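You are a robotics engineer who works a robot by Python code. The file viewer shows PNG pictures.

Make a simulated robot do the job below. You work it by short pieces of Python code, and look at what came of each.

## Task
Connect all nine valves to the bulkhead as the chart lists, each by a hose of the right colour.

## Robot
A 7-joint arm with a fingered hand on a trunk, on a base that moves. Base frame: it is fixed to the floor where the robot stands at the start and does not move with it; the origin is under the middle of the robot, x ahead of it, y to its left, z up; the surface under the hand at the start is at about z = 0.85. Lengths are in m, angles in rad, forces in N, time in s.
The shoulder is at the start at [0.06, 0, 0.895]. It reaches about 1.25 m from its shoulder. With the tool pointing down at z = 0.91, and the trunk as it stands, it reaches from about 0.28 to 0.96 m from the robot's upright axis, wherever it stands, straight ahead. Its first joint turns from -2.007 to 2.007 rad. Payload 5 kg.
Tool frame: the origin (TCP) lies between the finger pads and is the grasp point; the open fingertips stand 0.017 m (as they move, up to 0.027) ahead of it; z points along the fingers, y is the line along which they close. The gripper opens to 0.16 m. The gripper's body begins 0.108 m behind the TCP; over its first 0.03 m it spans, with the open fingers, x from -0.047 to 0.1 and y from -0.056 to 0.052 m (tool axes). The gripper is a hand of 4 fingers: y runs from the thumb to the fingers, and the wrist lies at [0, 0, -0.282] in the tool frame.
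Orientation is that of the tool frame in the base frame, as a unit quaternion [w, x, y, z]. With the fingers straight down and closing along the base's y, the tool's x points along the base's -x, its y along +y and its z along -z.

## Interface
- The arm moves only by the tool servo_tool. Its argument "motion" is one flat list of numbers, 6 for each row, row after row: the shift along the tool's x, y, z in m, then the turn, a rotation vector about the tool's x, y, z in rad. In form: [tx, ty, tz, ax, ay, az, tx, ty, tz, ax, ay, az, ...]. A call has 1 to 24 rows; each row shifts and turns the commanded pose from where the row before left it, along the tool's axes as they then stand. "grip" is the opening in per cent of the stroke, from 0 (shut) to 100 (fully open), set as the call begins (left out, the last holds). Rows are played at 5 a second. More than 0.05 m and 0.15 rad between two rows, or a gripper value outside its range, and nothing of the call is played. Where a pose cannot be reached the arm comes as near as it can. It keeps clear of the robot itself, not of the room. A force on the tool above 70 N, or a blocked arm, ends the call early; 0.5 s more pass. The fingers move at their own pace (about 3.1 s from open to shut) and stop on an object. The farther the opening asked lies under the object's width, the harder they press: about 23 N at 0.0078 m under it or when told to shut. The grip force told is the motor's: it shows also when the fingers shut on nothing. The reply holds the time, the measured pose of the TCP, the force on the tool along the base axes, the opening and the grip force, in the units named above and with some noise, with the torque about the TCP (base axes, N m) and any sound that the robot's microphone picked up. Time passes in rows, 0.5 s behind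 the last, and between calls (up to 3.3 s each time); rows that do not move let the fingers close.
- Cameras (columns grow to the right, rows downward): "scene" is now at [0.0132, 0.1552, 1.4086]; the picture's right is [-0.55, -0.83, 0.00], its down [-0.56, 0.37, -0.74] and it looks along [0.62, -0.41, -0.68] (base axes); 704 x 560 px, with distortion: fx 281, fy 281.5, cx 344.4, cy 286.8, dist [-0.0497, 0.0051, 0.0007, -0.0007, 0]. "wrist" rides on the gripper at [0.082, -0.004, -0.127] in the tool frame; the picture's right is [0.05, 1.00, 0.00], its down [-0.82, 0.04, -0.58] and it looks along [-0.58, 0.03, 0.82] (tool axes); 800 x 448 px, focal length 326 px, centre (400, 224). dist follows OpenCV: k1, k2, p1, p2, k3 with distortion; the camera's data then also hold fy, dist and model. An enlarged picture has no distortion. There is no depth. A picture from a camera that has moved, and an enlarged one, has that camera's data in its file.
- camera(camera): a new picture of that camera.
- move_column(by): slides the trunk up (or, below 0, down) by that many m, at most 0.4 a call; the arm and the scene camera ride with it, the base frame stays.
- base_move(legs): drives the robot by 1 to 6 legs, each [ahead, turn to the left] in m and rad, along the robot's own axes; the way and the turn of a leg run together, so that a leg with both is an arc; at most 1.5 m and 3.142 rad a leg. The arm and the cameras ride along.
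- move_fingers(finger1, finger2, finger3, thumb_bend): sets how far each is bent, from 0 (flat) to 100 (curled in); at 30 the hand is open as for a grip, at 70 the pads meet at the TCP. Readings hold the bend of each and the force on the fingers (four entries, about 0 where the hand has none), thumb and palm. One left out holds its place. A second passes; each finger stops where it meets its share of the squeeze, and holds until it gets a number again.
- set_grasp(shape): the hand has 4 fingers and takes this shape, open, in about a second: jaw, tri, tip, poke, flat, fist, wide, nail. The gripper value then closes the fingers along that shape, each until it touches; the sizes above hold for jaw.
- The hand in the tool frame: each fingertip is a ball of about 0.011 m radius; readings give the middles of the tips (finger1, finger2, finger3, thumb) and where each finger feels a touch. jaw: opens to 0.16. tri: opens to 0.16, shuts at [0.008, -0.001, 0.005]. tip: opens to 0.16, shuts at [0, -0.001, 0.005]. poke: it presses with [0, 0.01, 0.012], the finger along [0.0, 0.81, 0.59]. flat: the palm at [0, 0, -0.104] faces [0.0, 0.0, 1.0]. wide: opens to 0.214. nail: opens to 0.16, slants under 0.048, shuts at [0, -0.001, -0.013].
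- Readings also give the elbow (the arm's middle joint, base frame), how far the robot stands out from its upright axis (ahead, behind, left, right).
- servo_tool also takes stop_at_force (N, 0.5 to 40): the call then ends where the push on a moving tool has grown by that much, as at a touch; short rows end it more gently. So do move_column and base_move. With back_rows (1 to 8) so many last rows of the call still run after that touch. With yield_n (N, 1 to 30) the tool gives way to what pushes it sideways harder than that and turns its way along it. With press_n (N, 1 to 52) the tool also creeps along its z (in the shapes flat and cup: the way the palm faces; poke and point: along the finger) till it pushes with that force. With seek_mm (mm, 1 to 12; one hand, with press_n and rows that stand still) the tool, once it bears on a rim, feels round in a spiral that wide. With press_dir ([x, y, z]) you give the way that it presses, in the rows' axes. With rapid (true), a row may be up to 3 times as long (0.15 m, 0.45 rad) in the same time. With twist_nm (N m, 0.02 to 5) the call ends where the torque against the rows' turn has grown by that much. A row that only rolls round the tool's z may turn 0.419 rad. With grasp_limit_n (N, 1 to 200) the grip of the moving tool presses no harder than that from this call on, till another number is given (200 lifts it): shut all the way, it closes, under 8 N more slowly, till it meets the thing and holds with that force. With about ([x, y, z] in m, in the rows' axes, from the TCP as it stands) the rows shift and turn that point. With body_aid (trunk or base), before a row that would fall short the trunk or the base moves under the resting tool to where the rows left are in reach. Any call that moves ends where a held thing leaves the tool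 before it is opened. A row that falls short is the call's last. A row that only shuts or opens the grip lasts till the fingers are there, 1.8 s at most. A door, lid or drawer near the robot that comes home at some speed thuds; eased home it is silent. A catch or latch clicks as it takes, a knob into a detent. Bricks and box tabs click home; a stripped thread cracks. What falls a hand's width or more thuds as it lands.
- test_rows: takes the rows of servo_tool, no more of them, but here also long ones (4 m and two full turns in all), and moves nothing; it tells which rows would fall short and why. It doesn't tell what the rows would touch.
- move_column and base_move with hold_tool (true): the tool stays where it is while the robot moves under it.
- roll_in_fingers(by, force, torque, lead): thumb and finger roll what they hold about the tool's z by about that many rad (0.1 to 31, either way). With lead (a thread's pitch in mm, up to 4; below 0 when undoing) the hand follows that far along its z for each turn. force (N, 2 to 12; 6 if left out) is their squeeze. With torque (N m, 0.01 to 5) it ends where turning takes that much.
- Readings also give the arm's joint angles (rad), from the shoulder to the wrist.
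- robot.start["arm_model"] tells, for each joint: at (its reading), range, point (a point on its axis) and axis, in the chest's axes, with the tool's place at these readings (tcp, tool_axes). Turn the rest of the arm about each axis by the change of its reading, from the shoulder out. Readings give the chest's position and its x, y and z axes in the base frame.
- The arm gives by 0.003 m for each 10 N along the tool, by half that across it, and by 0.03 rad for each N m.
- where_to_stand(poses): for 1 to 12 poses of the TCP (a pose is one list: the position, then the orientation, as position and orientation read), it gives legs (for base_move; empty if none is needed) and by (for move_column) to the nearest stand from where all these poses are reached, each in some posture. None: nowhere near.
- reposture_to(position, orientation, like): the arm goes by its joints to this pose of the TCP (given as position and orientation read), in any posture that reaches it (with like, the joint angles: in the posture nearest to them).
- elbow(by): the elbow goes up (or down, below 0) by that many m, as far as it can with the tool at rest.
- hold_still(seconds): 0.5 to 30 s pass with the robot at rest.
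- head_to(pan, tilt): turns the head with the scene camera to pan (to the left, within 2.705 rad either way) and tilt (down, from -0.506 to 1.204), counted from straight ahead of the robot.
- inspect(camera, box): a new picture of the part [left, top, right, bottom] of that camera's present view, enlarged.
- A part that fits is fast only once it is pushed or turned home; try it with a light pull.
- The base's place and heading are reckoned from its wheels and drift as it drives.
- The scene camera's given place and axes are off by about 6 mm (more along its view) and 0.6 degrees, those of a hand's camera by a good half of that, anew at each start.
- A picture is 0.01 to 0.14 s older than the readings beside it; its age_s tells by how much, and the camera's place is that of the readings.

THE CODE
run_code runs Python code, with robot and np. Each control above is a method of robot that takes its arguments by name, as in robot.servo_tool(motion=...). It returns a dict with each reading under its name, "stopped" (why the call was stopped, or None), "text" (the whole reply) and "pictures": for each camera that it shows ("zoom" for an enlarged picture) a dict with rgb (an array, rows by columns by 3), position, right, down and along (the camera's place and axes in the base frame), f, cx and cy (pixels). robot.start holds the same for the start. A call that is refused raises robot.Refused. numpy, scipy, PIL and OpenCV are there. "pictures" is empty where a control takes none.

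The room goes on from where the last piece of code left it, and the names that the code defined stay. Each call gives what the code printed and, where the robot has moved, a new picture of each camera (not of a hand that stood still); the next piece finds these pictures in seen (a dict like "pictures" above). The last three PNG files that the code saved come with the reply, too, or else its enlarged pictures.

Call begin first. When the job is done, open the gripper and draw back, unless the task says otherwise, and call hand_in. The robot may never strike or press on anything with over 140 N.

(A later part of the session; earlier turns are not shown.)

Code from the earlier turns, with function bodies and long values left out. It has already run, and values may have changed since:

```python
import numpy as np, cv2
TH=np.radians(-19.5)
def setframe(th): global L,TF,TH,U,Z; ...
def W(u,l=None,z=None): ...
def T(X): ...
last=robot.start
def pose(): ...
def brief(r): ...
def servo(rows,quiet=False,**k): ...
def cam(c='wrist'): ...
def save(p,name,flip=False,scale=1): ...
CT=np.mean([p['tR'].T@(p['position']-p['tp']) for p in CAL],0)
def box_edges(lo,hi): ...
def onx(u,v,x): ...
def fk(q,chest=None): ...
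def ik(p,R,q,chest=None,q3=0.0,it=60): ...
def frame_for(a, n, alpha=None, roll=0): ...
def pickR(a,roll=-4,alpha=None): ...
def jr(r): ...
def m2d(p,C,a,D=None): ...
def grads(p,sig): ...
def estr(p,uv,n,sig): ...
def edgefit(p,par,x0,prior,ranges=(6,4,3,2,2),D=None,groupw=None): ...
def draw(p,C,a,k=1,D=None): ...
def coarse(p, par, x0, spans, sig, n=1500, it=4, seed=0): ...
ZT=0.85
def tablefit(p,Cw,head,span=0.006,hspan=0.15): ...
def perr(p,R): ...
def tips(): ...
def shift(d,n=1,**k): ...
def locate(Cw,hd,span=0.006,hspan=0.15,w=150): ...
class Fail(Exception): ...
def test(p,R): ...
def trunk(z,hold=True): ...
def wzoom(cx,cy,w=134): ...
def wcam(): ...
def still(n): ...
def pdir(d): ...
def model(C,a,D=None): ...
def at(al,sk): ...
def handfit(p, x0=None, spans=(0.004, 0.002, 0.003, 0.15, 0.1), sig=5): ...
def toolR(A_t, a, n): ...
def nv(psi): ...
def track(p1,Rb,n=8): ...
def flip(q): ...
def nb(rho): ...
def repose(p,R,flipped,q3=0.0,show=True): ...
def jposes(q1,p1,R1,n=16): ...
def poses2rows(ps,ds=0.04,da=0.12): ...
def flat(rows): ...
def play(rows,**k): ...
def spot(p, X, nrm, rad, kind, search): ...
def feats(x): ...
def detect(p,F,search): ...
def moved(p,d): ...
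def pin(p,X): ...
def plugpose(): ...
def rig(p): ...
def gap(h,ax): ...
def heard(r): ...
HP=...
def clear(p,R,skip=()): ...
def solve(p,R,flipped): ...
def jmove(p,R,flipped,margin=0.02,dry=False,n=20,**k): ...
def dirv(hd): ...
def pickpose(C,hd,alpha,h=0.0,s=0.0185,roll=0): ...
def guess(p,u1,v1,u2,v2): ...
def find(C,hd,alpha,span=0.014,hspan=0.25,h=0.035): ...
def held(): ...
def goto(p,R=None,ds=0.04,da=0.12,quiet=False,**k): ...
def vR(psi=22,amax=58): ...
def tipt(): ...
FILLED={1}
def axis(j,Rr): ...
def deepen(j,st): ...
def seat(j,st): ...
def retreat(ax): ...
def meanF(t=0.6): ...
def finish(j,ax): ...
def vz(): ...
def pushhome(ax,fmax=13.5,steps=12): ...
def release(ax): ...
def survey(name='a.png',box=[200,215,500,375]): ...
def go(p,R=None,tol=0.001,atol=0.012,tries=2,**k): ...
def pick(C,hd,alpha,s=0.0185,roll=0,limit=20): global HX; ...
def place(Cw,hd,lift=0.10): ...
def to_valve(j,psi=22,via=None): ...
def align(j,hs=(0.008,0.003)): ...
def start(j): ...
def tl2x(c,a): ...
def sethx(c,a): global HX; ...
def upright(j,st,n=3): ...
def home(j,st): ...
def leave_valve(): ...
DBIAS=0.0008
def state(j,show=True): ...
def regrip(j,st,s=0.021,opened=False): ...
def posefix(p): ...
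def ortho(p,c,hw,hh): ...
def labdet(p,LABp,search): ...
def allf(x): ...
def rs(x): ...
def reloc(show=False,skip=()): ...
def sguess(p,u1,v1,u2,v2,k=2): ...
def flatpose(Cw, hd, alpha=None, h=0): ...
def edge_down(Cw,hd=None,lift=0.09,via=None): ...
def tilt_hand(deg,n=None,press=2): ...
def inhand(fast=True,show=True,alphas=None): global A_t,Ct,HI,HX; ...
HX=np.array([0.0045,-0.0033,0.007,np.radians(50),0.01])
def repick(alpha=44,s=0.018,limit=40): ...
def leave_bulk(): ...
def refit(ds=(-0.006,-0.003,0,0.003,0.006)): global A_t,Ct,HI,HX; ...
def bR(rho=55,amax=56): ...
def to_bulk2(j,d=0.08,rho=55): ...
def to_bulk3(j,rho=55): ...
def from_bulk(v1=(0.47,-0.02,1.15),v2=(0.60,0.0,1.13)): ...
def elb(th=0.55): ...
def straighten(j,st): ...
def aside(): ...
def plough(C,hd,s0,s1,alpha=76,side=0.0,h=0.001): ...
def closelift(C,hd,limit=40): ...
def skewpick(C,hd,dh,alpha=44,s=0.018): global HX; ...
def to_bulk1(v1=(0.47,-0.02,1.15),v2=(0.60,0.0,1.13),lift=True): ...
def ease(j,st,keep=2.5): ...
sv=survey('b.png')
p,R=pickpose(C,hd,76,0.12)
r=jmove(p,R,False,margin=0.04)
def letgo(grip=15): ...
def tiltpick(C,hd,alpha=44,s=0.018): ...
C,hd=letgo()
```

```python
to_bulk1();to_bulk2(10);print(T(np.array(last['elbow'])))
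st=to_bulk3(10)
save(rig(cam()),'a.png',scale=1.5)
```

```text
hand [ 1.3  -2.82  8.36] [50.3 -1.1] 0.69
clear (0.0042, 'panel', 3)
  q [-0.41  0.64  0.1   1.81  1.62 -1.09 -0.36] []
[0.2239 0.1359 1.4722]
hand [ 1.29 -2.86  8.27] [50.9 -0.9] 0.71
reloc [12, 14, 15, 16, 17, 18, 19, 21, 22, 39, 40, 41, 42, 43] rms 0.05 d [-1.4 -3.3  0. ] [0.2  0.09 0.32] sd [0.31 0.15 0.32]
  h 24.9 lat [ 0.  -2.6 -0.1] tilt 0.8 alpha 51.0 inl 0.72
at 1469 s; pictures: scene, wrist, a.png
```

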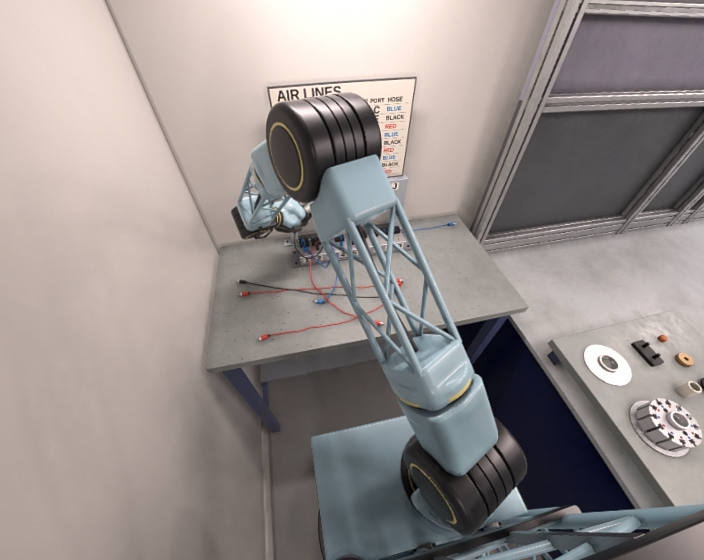

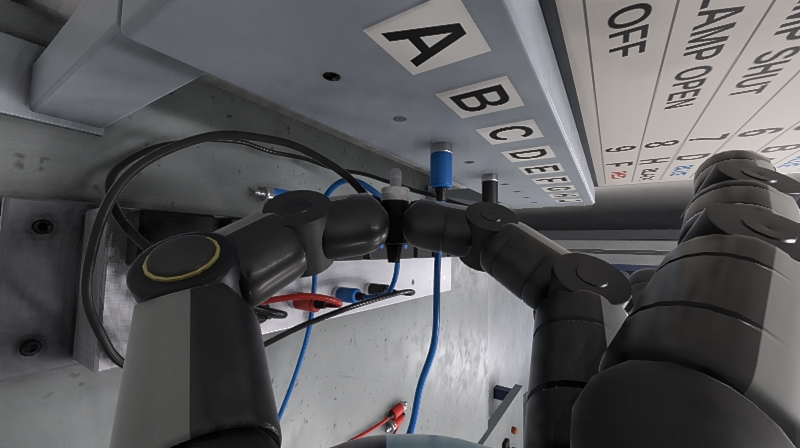

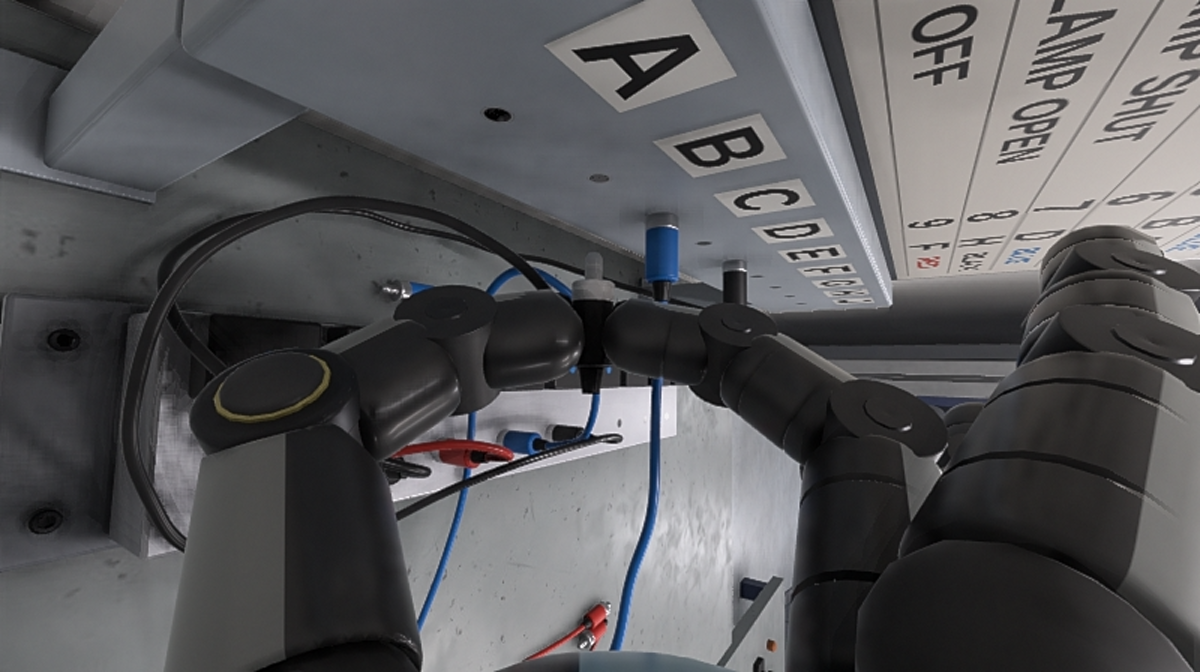

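```python
st=start(10);print(T(meanF()))
```

```text
h 25.0 lat [ 0.  -2.7 -0.2] tilt 0.9 alpha 51.1 inl 0.72
  h 7.9 lat [-0.   1.6 -0.3] tilt 0.4 alpha 50.6 inl 0.73
  h 3.3 lat [-0.  -0.6 -0.6] tilt 0.6 alpha 50.9 inl 0.75
  h -2.1 lat [0.  0.  0.1] tilt 1.5 alpha 48.9 inl 0.60
  h -2.1 lat [0.  0.3 0.3] tilt 2.1 alpha 48.3 inl 0.62
   F [-3.3 -0.7  0. ] slip 0.1
  h -2.9 lat [0.  0.7 0.5] tilt 3.0 alpha 53.7 inl 0.62
   F [-2.1  0.8 -0.6] slip 0.6
  h -3.5 lat [0.  0.2 0.2] tilt 2.4 alpha 53.3 inl 0.57
   F [-3.1  0.  -2.1] slip 0.8
[-4.1821 -0.311  -1.31  ]
at 1480 s; pictures: scene, wrist, a.png
```

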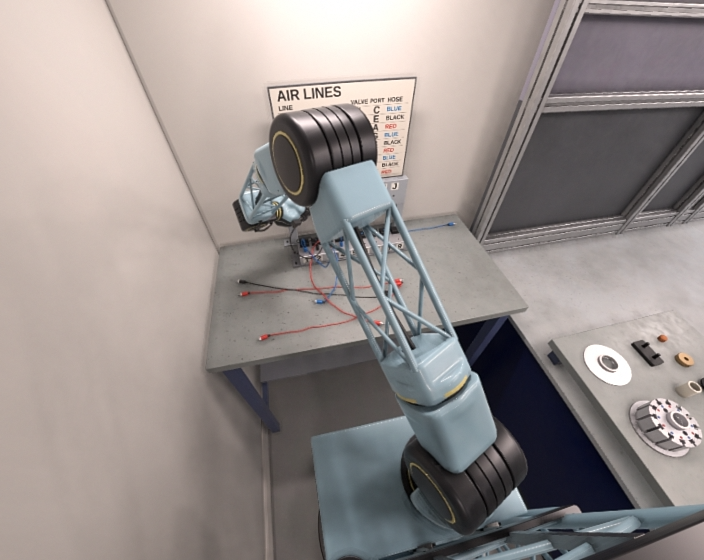

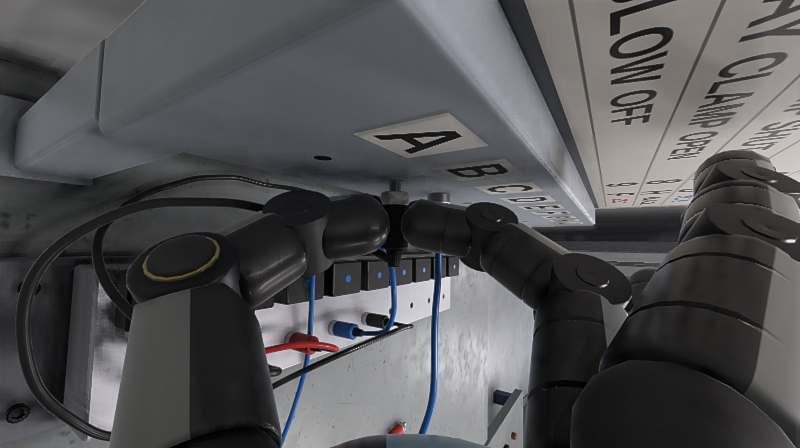

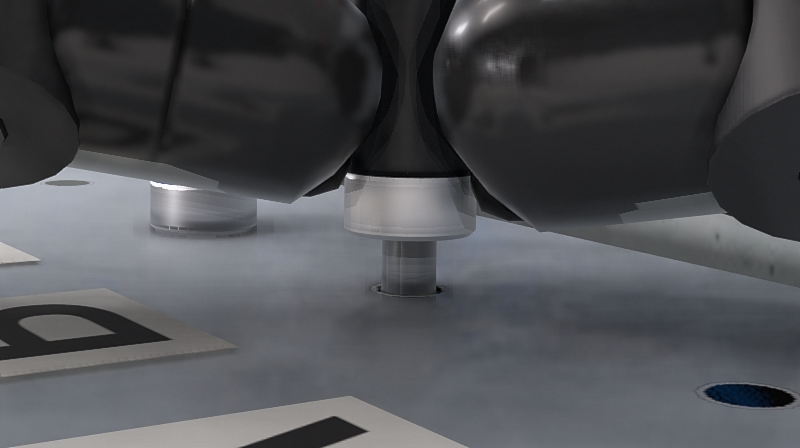

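```python
st=ease(10,st)
```

```text
h -3.5 lat [0.  0.5 0.4] tilt 2.0 alpha 52.6 inl 0.76
at 1484 s; pictures: scene, wrist, b.png
```

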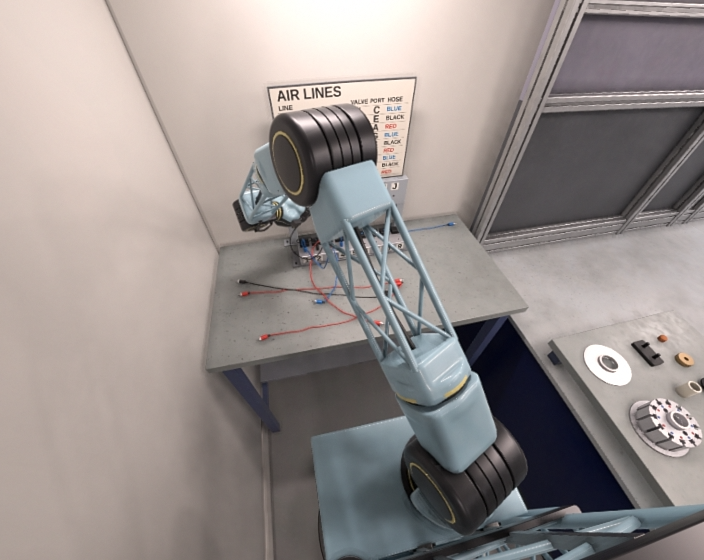

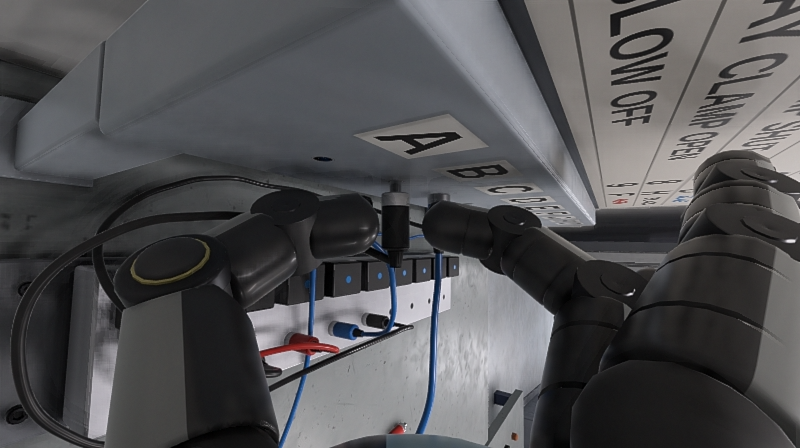

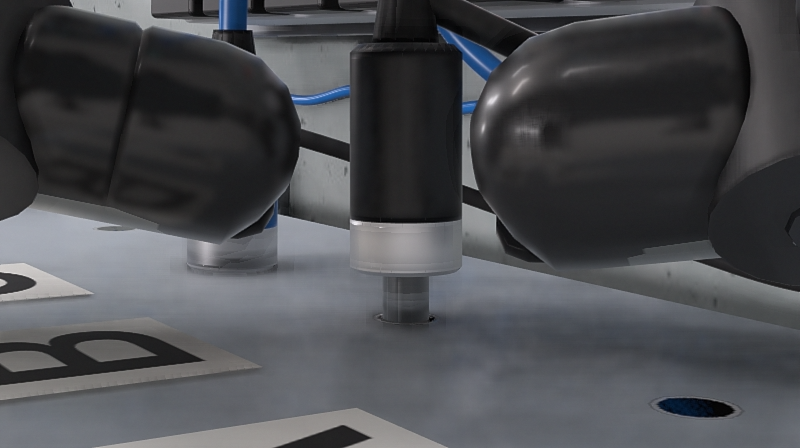

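```python
st=regrip(10,st,opened=True)
home(10,st)
servo(still(1),grip=16,quiet=True)
jr(from_bulk());elb();aside()
sv=survey('b.png')
```

```text
h -3.4 lat [0.  0.7 0.5] tilt 1.8 alpha 52.3 inl 0.76
  h -3.5 lat [0.  0.1 0.4] tilt 3.5 alpha 54.0 inl 0.78
  h -3.3 lat [0.  0.3 0.3] tilt 4.8 alpha 54.9 inl 0.75
   [0.0, 20.4, 0.0, 0.0, 20.1, 0.1] [None, [0.0001, 0.006, -0.0127], None, [-0.0004, -0.0058, -0.0124]] [-3.3 -0.6  0. ]
  h -3.2 lat [0.  2.1 1.4] tilt 1.1 alpha 51.8 inl 0.56
   push [-8.9 -0.8 -0.3] [];   push [-7.8  0.2 -0.3] [];   push [-10.6   0.1   0.2] ['heard: snap'];   push [-14.4  -0.8  -0.3] [];   push [-17.3  -0.6  -0.1] [];
  h -9.3 lat [0.  0.5 0.2] tilt 1.4 alpha 52.3 inl 0.63
t 1504.8 T [0.7056 0.182  1.0551] F [ 0.5 -0.4 -1. ] M [ 0.03 -0.01  0.01] w 0.019 gf 0.1 stop None
[]
  q [-0.4   0.3  -0.11  1.86 -0.72  1.4  -2.48] []
  q [ 0.11  0.44 -0.4   1.84 -0.77  0.95 -2.77] []
at 1530 s; pictures: scene, wrist, a.png, b.png
```

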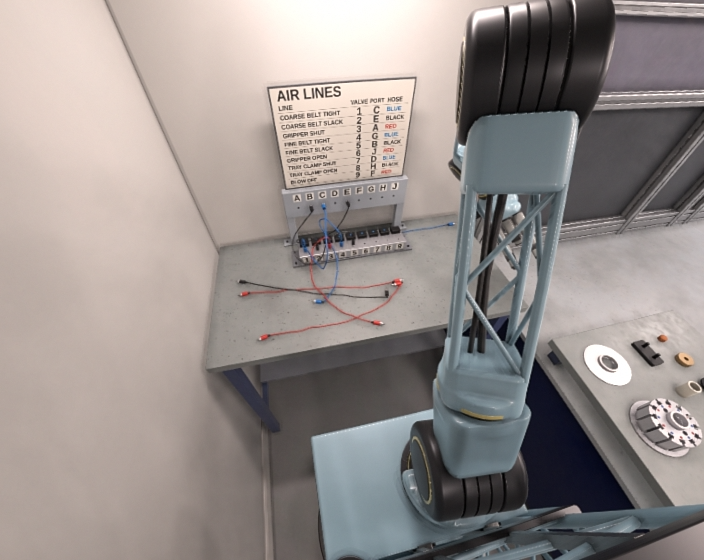

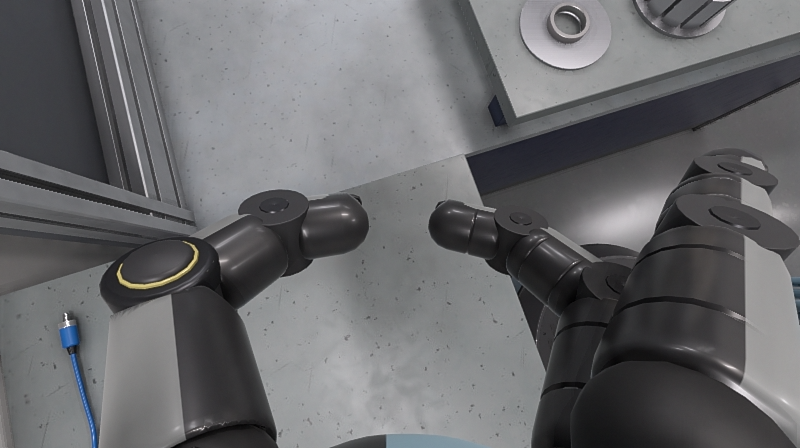

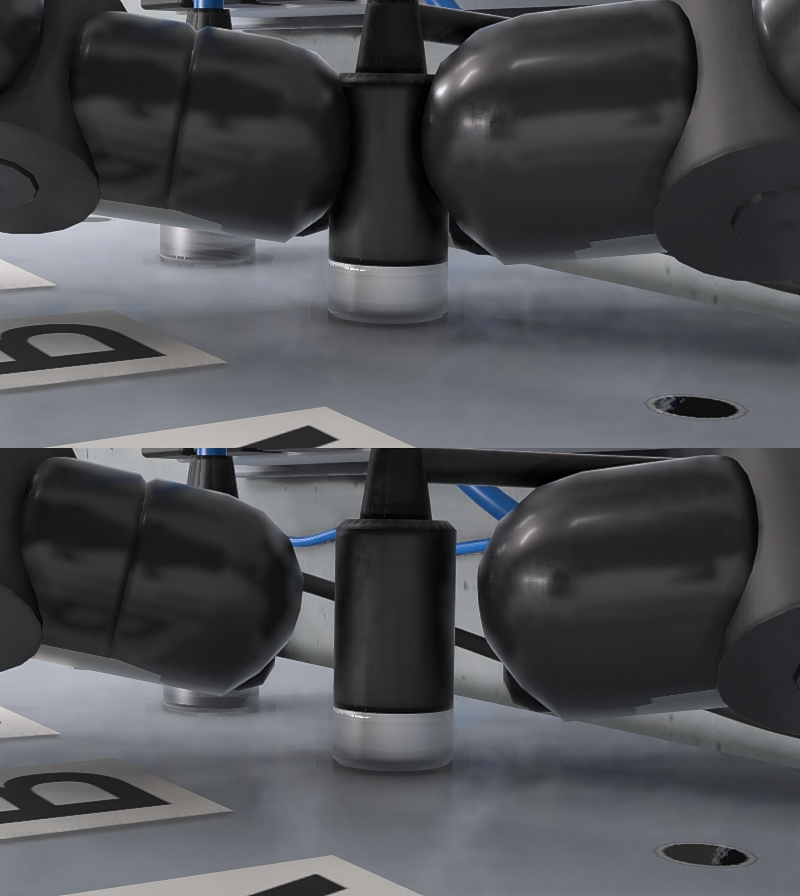

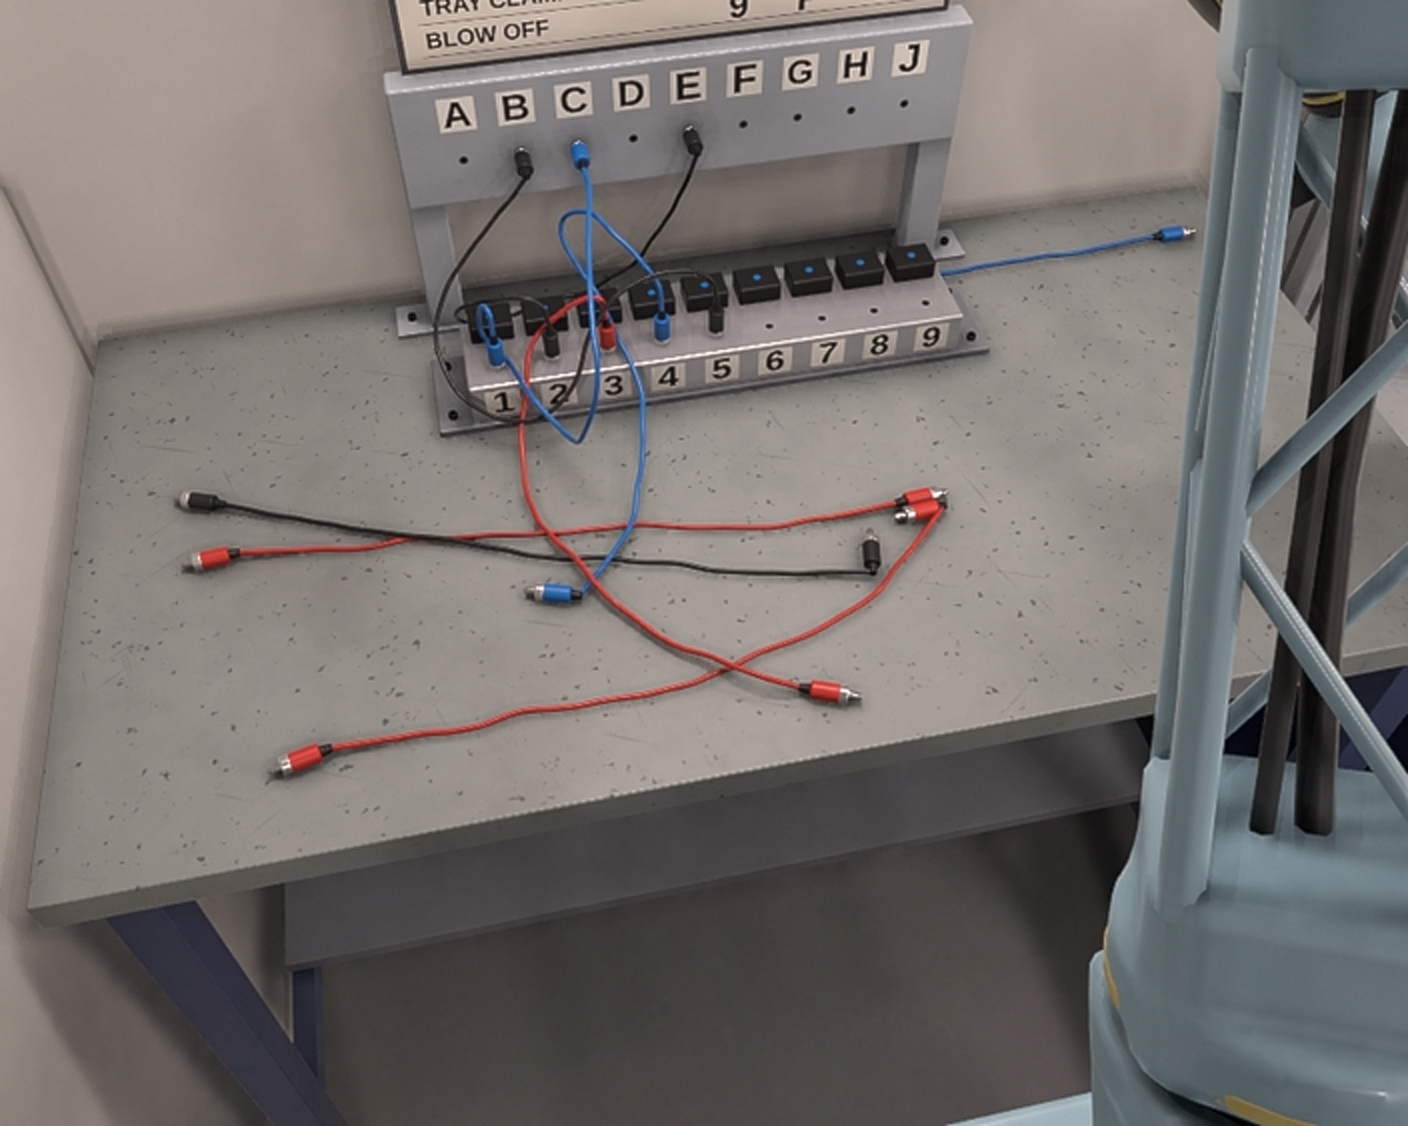

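```python
C,hd=sguess(sv,846,697,812,690)
C=C+W(0.003,0.005,0)
p,R=pickpose(C,hd,44,0.12);r=jmove(p,R,False,margin=0.04);elb();jr(r)
C,hd=find(C,hd,44,0.016,0.3)
tiltpick(C,hd,44,0.0185)
```

```text
guess [ 0.3386 -0.0214  0.8565] -116
  q [-0.46  0.44 -0.16  2.12 -0.52  1.24 -2.04] []
found [ 0.3434 -0.0171  0.8574] -112.8 0.85
skew 0
touch: tips z [0.8836 0.8615 0.8425 0.8633] [0.0, 0.0, 0.0, 0.0, 1.0, 0.1]
[15.0, 74.0, 16.0, 59.0] [[0.0299, 0.1093, -0.0028], [0.0002, 0.0118, -0.0125], [-0.0304, 0.1081, -0.0019], [-0.0009, -0.0169, -0.0142]] 0.0061 [0.1, 3.2, 0.0, 0.1, 5.2, 0.1] 4.8
[2.0, 74.0, 3.0, 59.0] [[0.03, 0.1238, -0.0147], [-0.0001, 0.0106, -0.0109], [-0.0298, 0.1228, -0.0124], [-0.0002, -0.0172, -0.0143]] 0.1291 [0.0, 8.2, 0.0, 0.0, 8.2, 0.1] 7.9
hand [ 2.38 -2.79  7.55] [43.5 -2. ] 0.68
at 1550 s; pictures: scene, wrist, a.png, b.png
```

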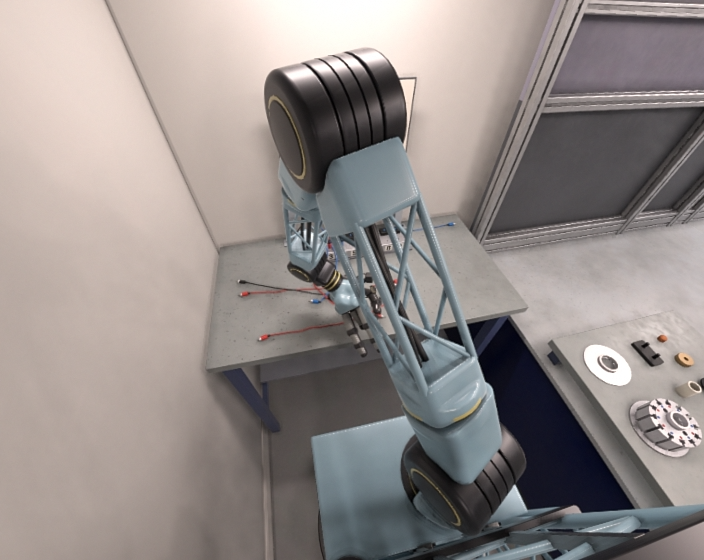

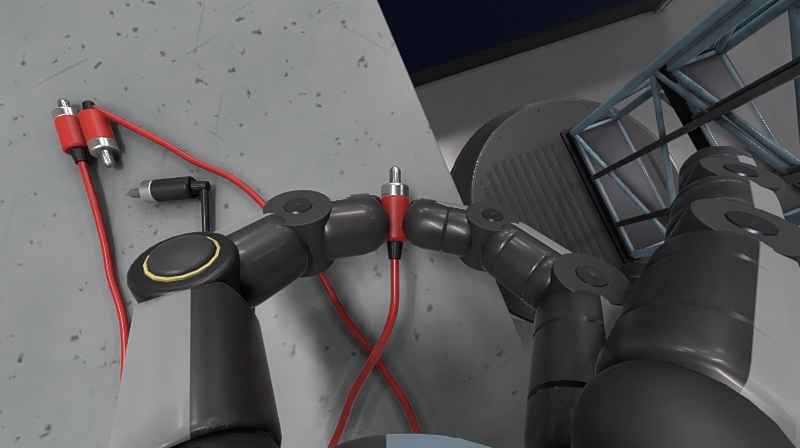

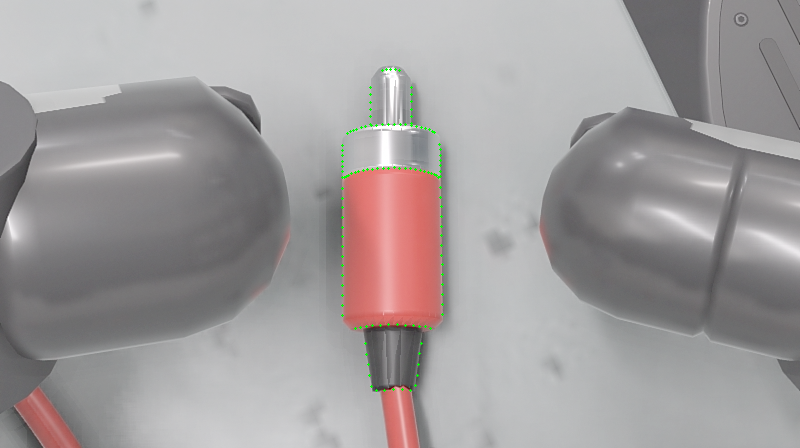

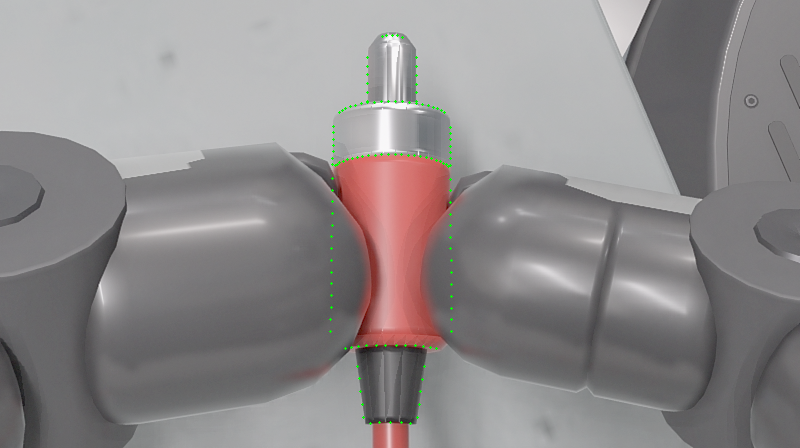

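```python
to_bulk1((0.47,0.0,1.12),(0.59,0.02,1.12));brief(last);to_bulk2(9);print(T(np.array(last['elbow'])))
st=to_bulk3(9)
save(rig(cam()),'a.png',scale=1.5)
```

```text
hand [ 2.86 -2.73  8.41] [49.6 -1. ] 0.69
t 1571.4 T [0.5887 0.0198 1.1215] F [-0.3  0.5 -0.3] M [ 0.03 -0.02  0.03] w 0.1314 gf 8.3 stop None
clear (0.006, 'panel', 3)
  q [-0.48  0.67  0.1   1.76  1.66 -1.13 -0.36] []
[0.2231 0.159  1.4614]
hand [ 2.85 -2.69  8.39] [49.7 -1.2] 0.75
reloc [12, 14, 15, 16, 18, 19, 21, 38, 39, 40, 41, 42, 43] rms 0.06 d [-1.4 -3.  -1.1] [ 0.16 -0.02  0.33] sd [0.36 0.19 0.34]
  h 24.3 lat [-0.  -0.5 -1. ] tilt 1.0 alpha 49.8 inl 0.78
at 1588 s; pictures: scene, wrist, a.png
```

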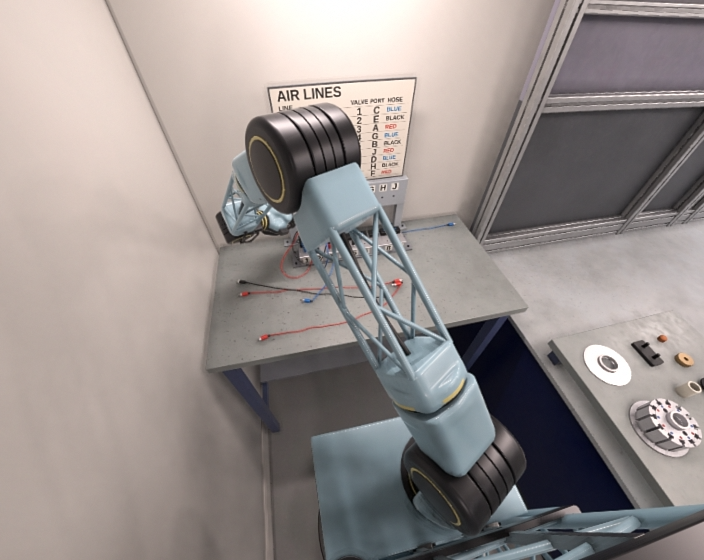

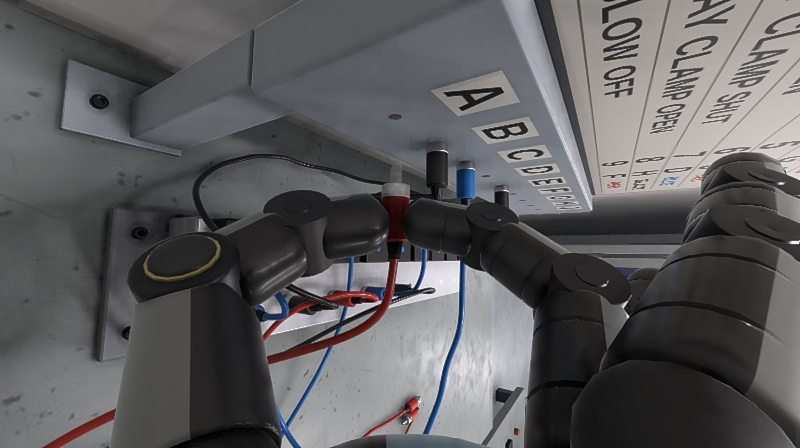

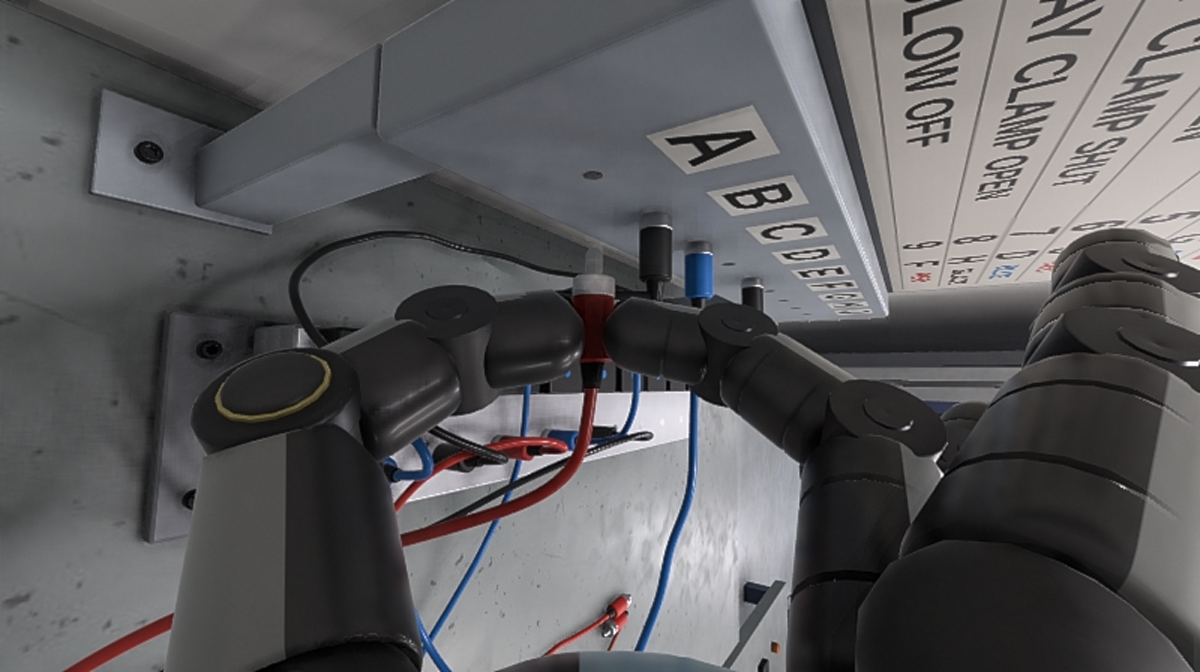

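```python
shift(0.9*st['lat']+(st['h']-0.008)*st['ax'],3,quiet=True);st=state(9)
F,Rr,p=reloc(True,FILLED);F2,Rr,p=reloc(True,FILLED|{9});print((T(F[9]-F2[9])*1000).round(2))
shift(0.9*st['lat']+(st['h']-0.003)*st['ax'],2,quiet=True);st=state(9)
F,Rr,p=reloc(True,FILLED);F2,Rr,p=reloc(True,FILLED|{9});print((T(F[9]-F2[9])*1000).round(2))
save(wzoom(397,185,170),'a.png',True)
```

```text
h 8.6 lat [0.  0.9 0.6] tilt 0.5 alpha 49.4 inl 0.67
reloc [6, 9, 12, 14, 15, 16, 21, 22, 24, 25, 36, 37, 38] rms 0.24 d [-1.9 -3.8 -0.9] [0.22 0.09 0.24] sd [0.15 0.55 0.2 ]
reloc [6, 12, 14, 15, 16, 21, 22, 24, 25, 36, 37, 38] rms 0.08 d [-1.6 -4.3 -1. ] [0.17 0.07 0.24] sd [0.16 0.49 0.18]
[ 0.21 -0.59 -0.15]
  h 3.1 lat [ 0.  -0.3  0.3] tilt 0.5 alpha 49.2 inl 0.62
reloc [9, 15, 21, 22, 24, 36, 37] rms 0.25 d [-2.3 -1.9  0.2] [0.23 0.3  0.54] sd [0.19 0.77 0.31]
reloc [15, 21, 22, 24, 36, 37] rms 0.2 d [-1.9 -2.7  0.1] [0.17 0.27 0.55] sd [0.21 1.02 0.25]
[ 0.23 -0.77 -0.18]
at 1592 s; pictures: scene, wrist, a.png
```

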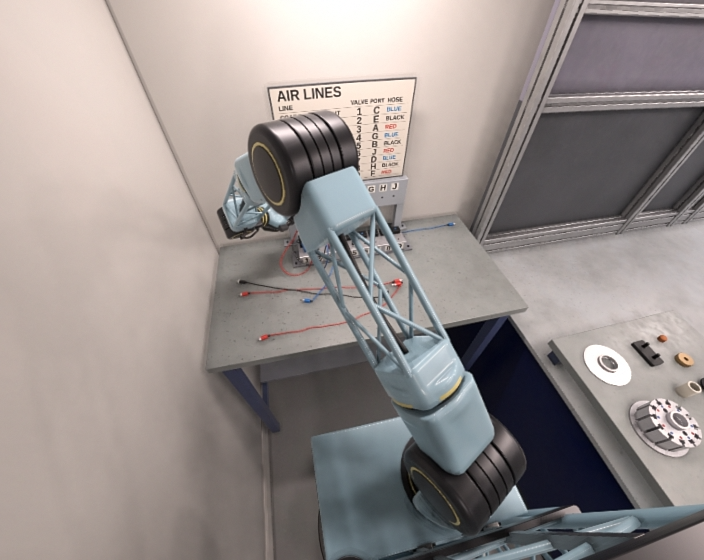

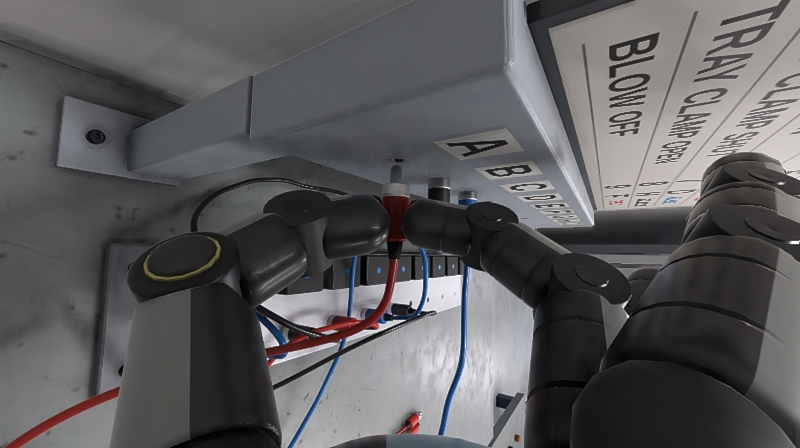

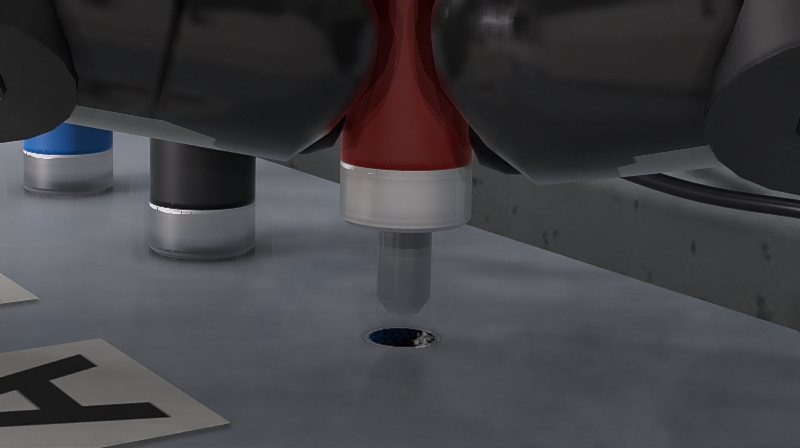

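```python
LASTF={}
def state(j,show=True):
    inhand(show=False)
    try:
        F,Rr,pf=reloc(False,skip=FILLED|{j});sd=pf['sd'];cp=pf['position']
    except Fail:
        sd=9;cp=pose()[0]+pose()[1]@CT
    if sd<0.0013 or j not in LASTF:LASTF[j]=(F,Rr)
    else:F,Rr=LASTF[j]
    c,a=plugpose();ax=axis(j,Rr)
    v=c-cp;c=c-DBIAS*v/np.linalg.norm(v)
    e=F[j]-(c+0.009*a);h=e@ax;lat=e-h*ax
    tilt=np.degrees(np.arccos(np.clip(a@ax,-1,1)))
    if show:print('  h %.1f lat %s tilt %.1f alpha %.1f inl %.2f sd %.1f'%(h*1000,(T(lat)*1000).round(1),tilt,np.degrees(HX[3]),HI['inl'],sd*1000))
    return dict(F=F,h=h,lat=lat,ax=ax,a=a,c=c,tilt=tilt,hole=F[j],sd=sd)
st=state(9)
r=shift(st['lat']*0.5+(st['h']+0.006)*st['ax'],9,stop_at_force=3,quiet=True);brief(r);st=state(9)
save(wzoom(397,195,170),'a.png',True)
```

```text
h 3.0 lat [ 0.  -0.1  0.2] tilt 0.7 alpha 49.7 inl 0.61 sd 0.9
t 1594.6 T [0.7649 0.1798 1.0212] F [-0.  -0.5  0.9] M [ 0.   -0.01  0.  ] w 0.1313 gf 8.2 stop stopped in row 7: the force on the tool changed by as much as was asked; the commanded pose now lies on the row's line, as far along as the tool got
  h -1.8 lat [0.  0.2 0.3] tilt 2.2 alpha 47.8 inl 0.65 sd 0.4
at 1595 s; pictures: scene, wrist, a.png
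```

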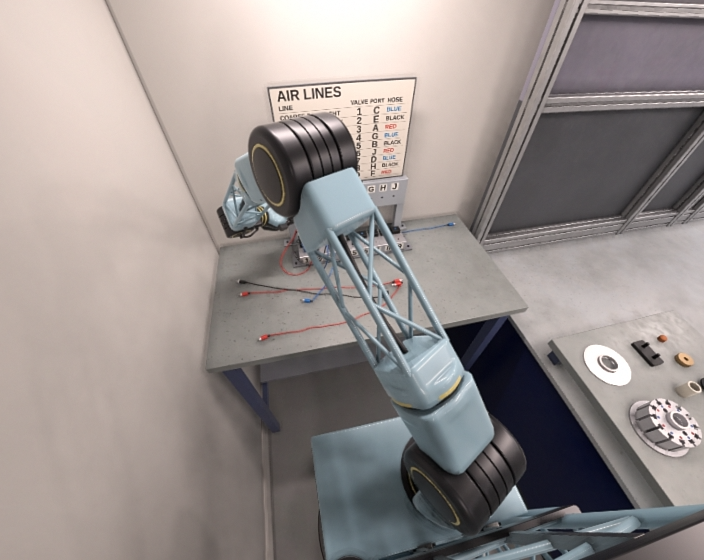

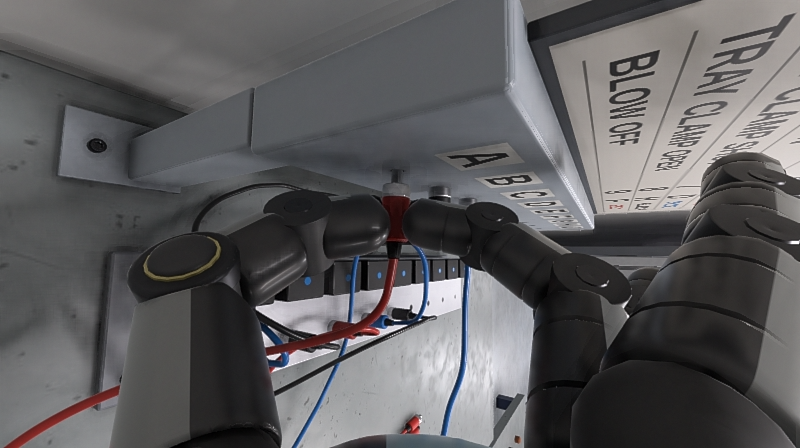

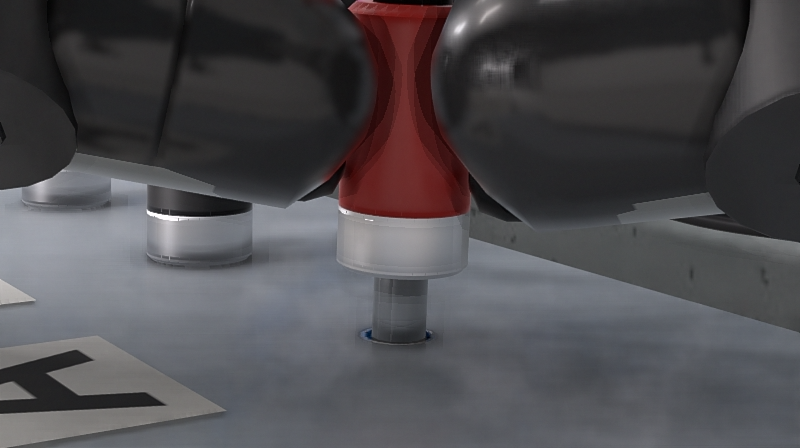

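```python
def deepen(j,st,goal=-0.0032):
    for i in range(5):
        if st['tilt']<3 and st['h']<goal:break
        x0=HX[0];off=st['a']-st['ax']*(st['a']@st['ax']);off*=min(1,0.2/np.linalg.norm(off))
        r=shift(0.018*off+0.0015*st['ax'],4,quiet=True);st=state(j);print('   F',T(r['ft_force']).round(1),'slip',round((x0-HX[0])*1000,1))
        if x0-HX[0]>0.0012 and st['tilt']<4:break
    return st
st=deepen(9,st);st=ease(9,st)
```

```text
h -1.8 lat [ 0. -0.  0.] tilt 2.7 alpha 46.9 inl 0.65 sd 0.4
   F [-3.   1.5 -1.1] slip 0.1
  h -2.9 lat [0.  0.4 0.2] tilt 2.1 alpha 51.2 inl 0.64 sd 0.4
   F [-2.5  1.  -0.5] slip 1.3
  h -2.8 lat [0.  0.2 0.2] tilt 3.1 alpha 52.3 inl 0.84 sd 0.4
at 1601 s; pictures: scene, wrist, b.png
```

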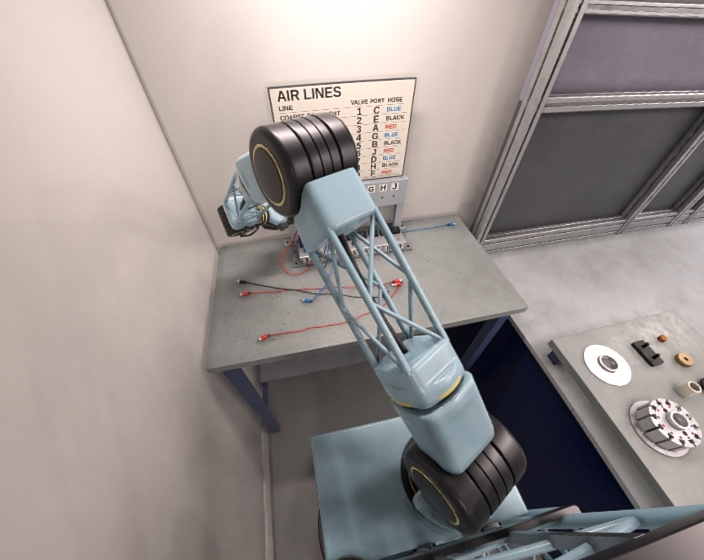

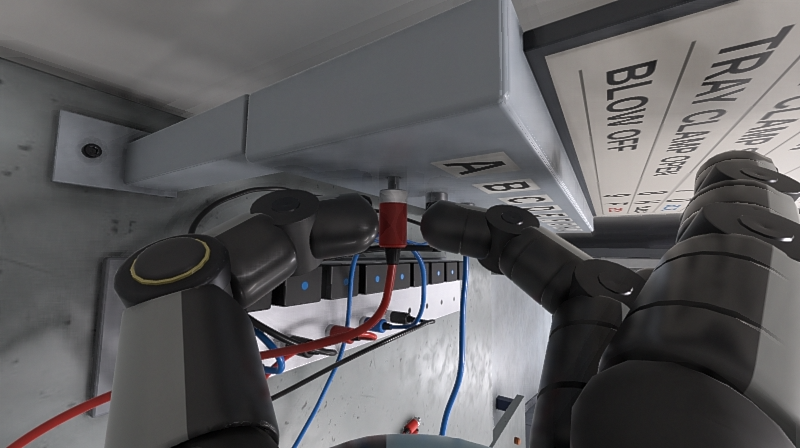

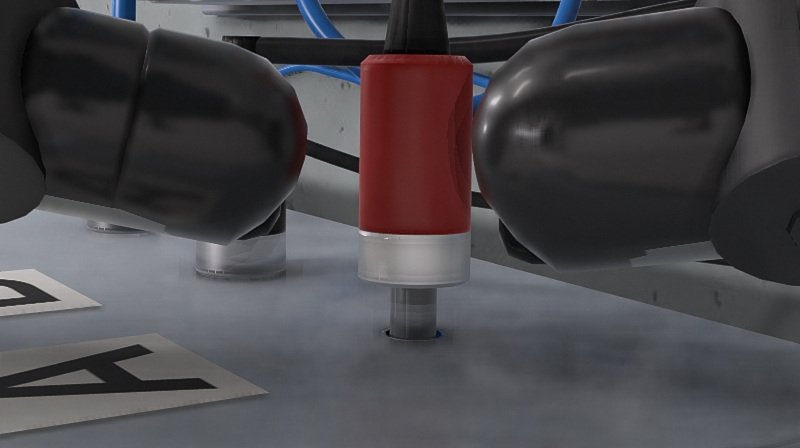

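```python
st=regrip(9,st,opened=True)
home(9,st)
servo(still(1),grip=16,quiet=True)
p=T(pose()[0]);go(W(0.64,p[1]-0.02,1.12),tol=0.005,atol=0.04,stop_at_force=5)
jr(from_bulk());elb();aside()
sv=survey('b.png')
```

```text
h -2.8 lat [0.  0.3 0.2] tilt 2.9 alpha 52.1 inl 0.82 sd 0.4
  h -2.4 lat [0.  1.2 0.8] tilt 1.1 alpha 50.3 inl 0.79 sd 0.4
  h -2.8 lat [0.  0.4 0.5] tilt 2.0 alpha 51.1 inl 0.76 sd 0.3
   [0.0, 19.6, 0.1, 0.1, 19.3, 0.0] [None, [0.0007, 0.0057, -0.0134], None, [-0.0003, -0.007, -0.0147]] [-2.3 -0.4  0. ]
  h -2.5 lat [0.  1.3 0.9] tilt 1.8 alpha 47.4 inl 0.62 sd 0.4
   push [-8.6 -0.7  0.1] [];   push [-11.8  -0.5   0.2] [];   push [-9.3 -0.2  0.2] [];   push [-11.2  -0.8  -0.6] ['heard: snap'];   push [-15.3  -2.7   0.1] [];
  h -9.2 lat [ 0.  -0.1  0.2] tilt 0.8 alpha 48.7 inl 0.60 sd 0.4
t 1620.8 T [0.706  0.2273 1.056 ] F [ 0.  -1.3 -0.2] M [ 0.03  0.04 -0.02] w 0.0183 gf 0.0 stop None
[]
  q [-0.43  0.3  -0.14  1.86 -0.7   1.4  -2.49] []
  q [ 0.11  0.44 -0.39  1.85 -0.76  0.95 -2.77] []
at 1651 s; pictures: scene, wrist, a.png, b.png
```

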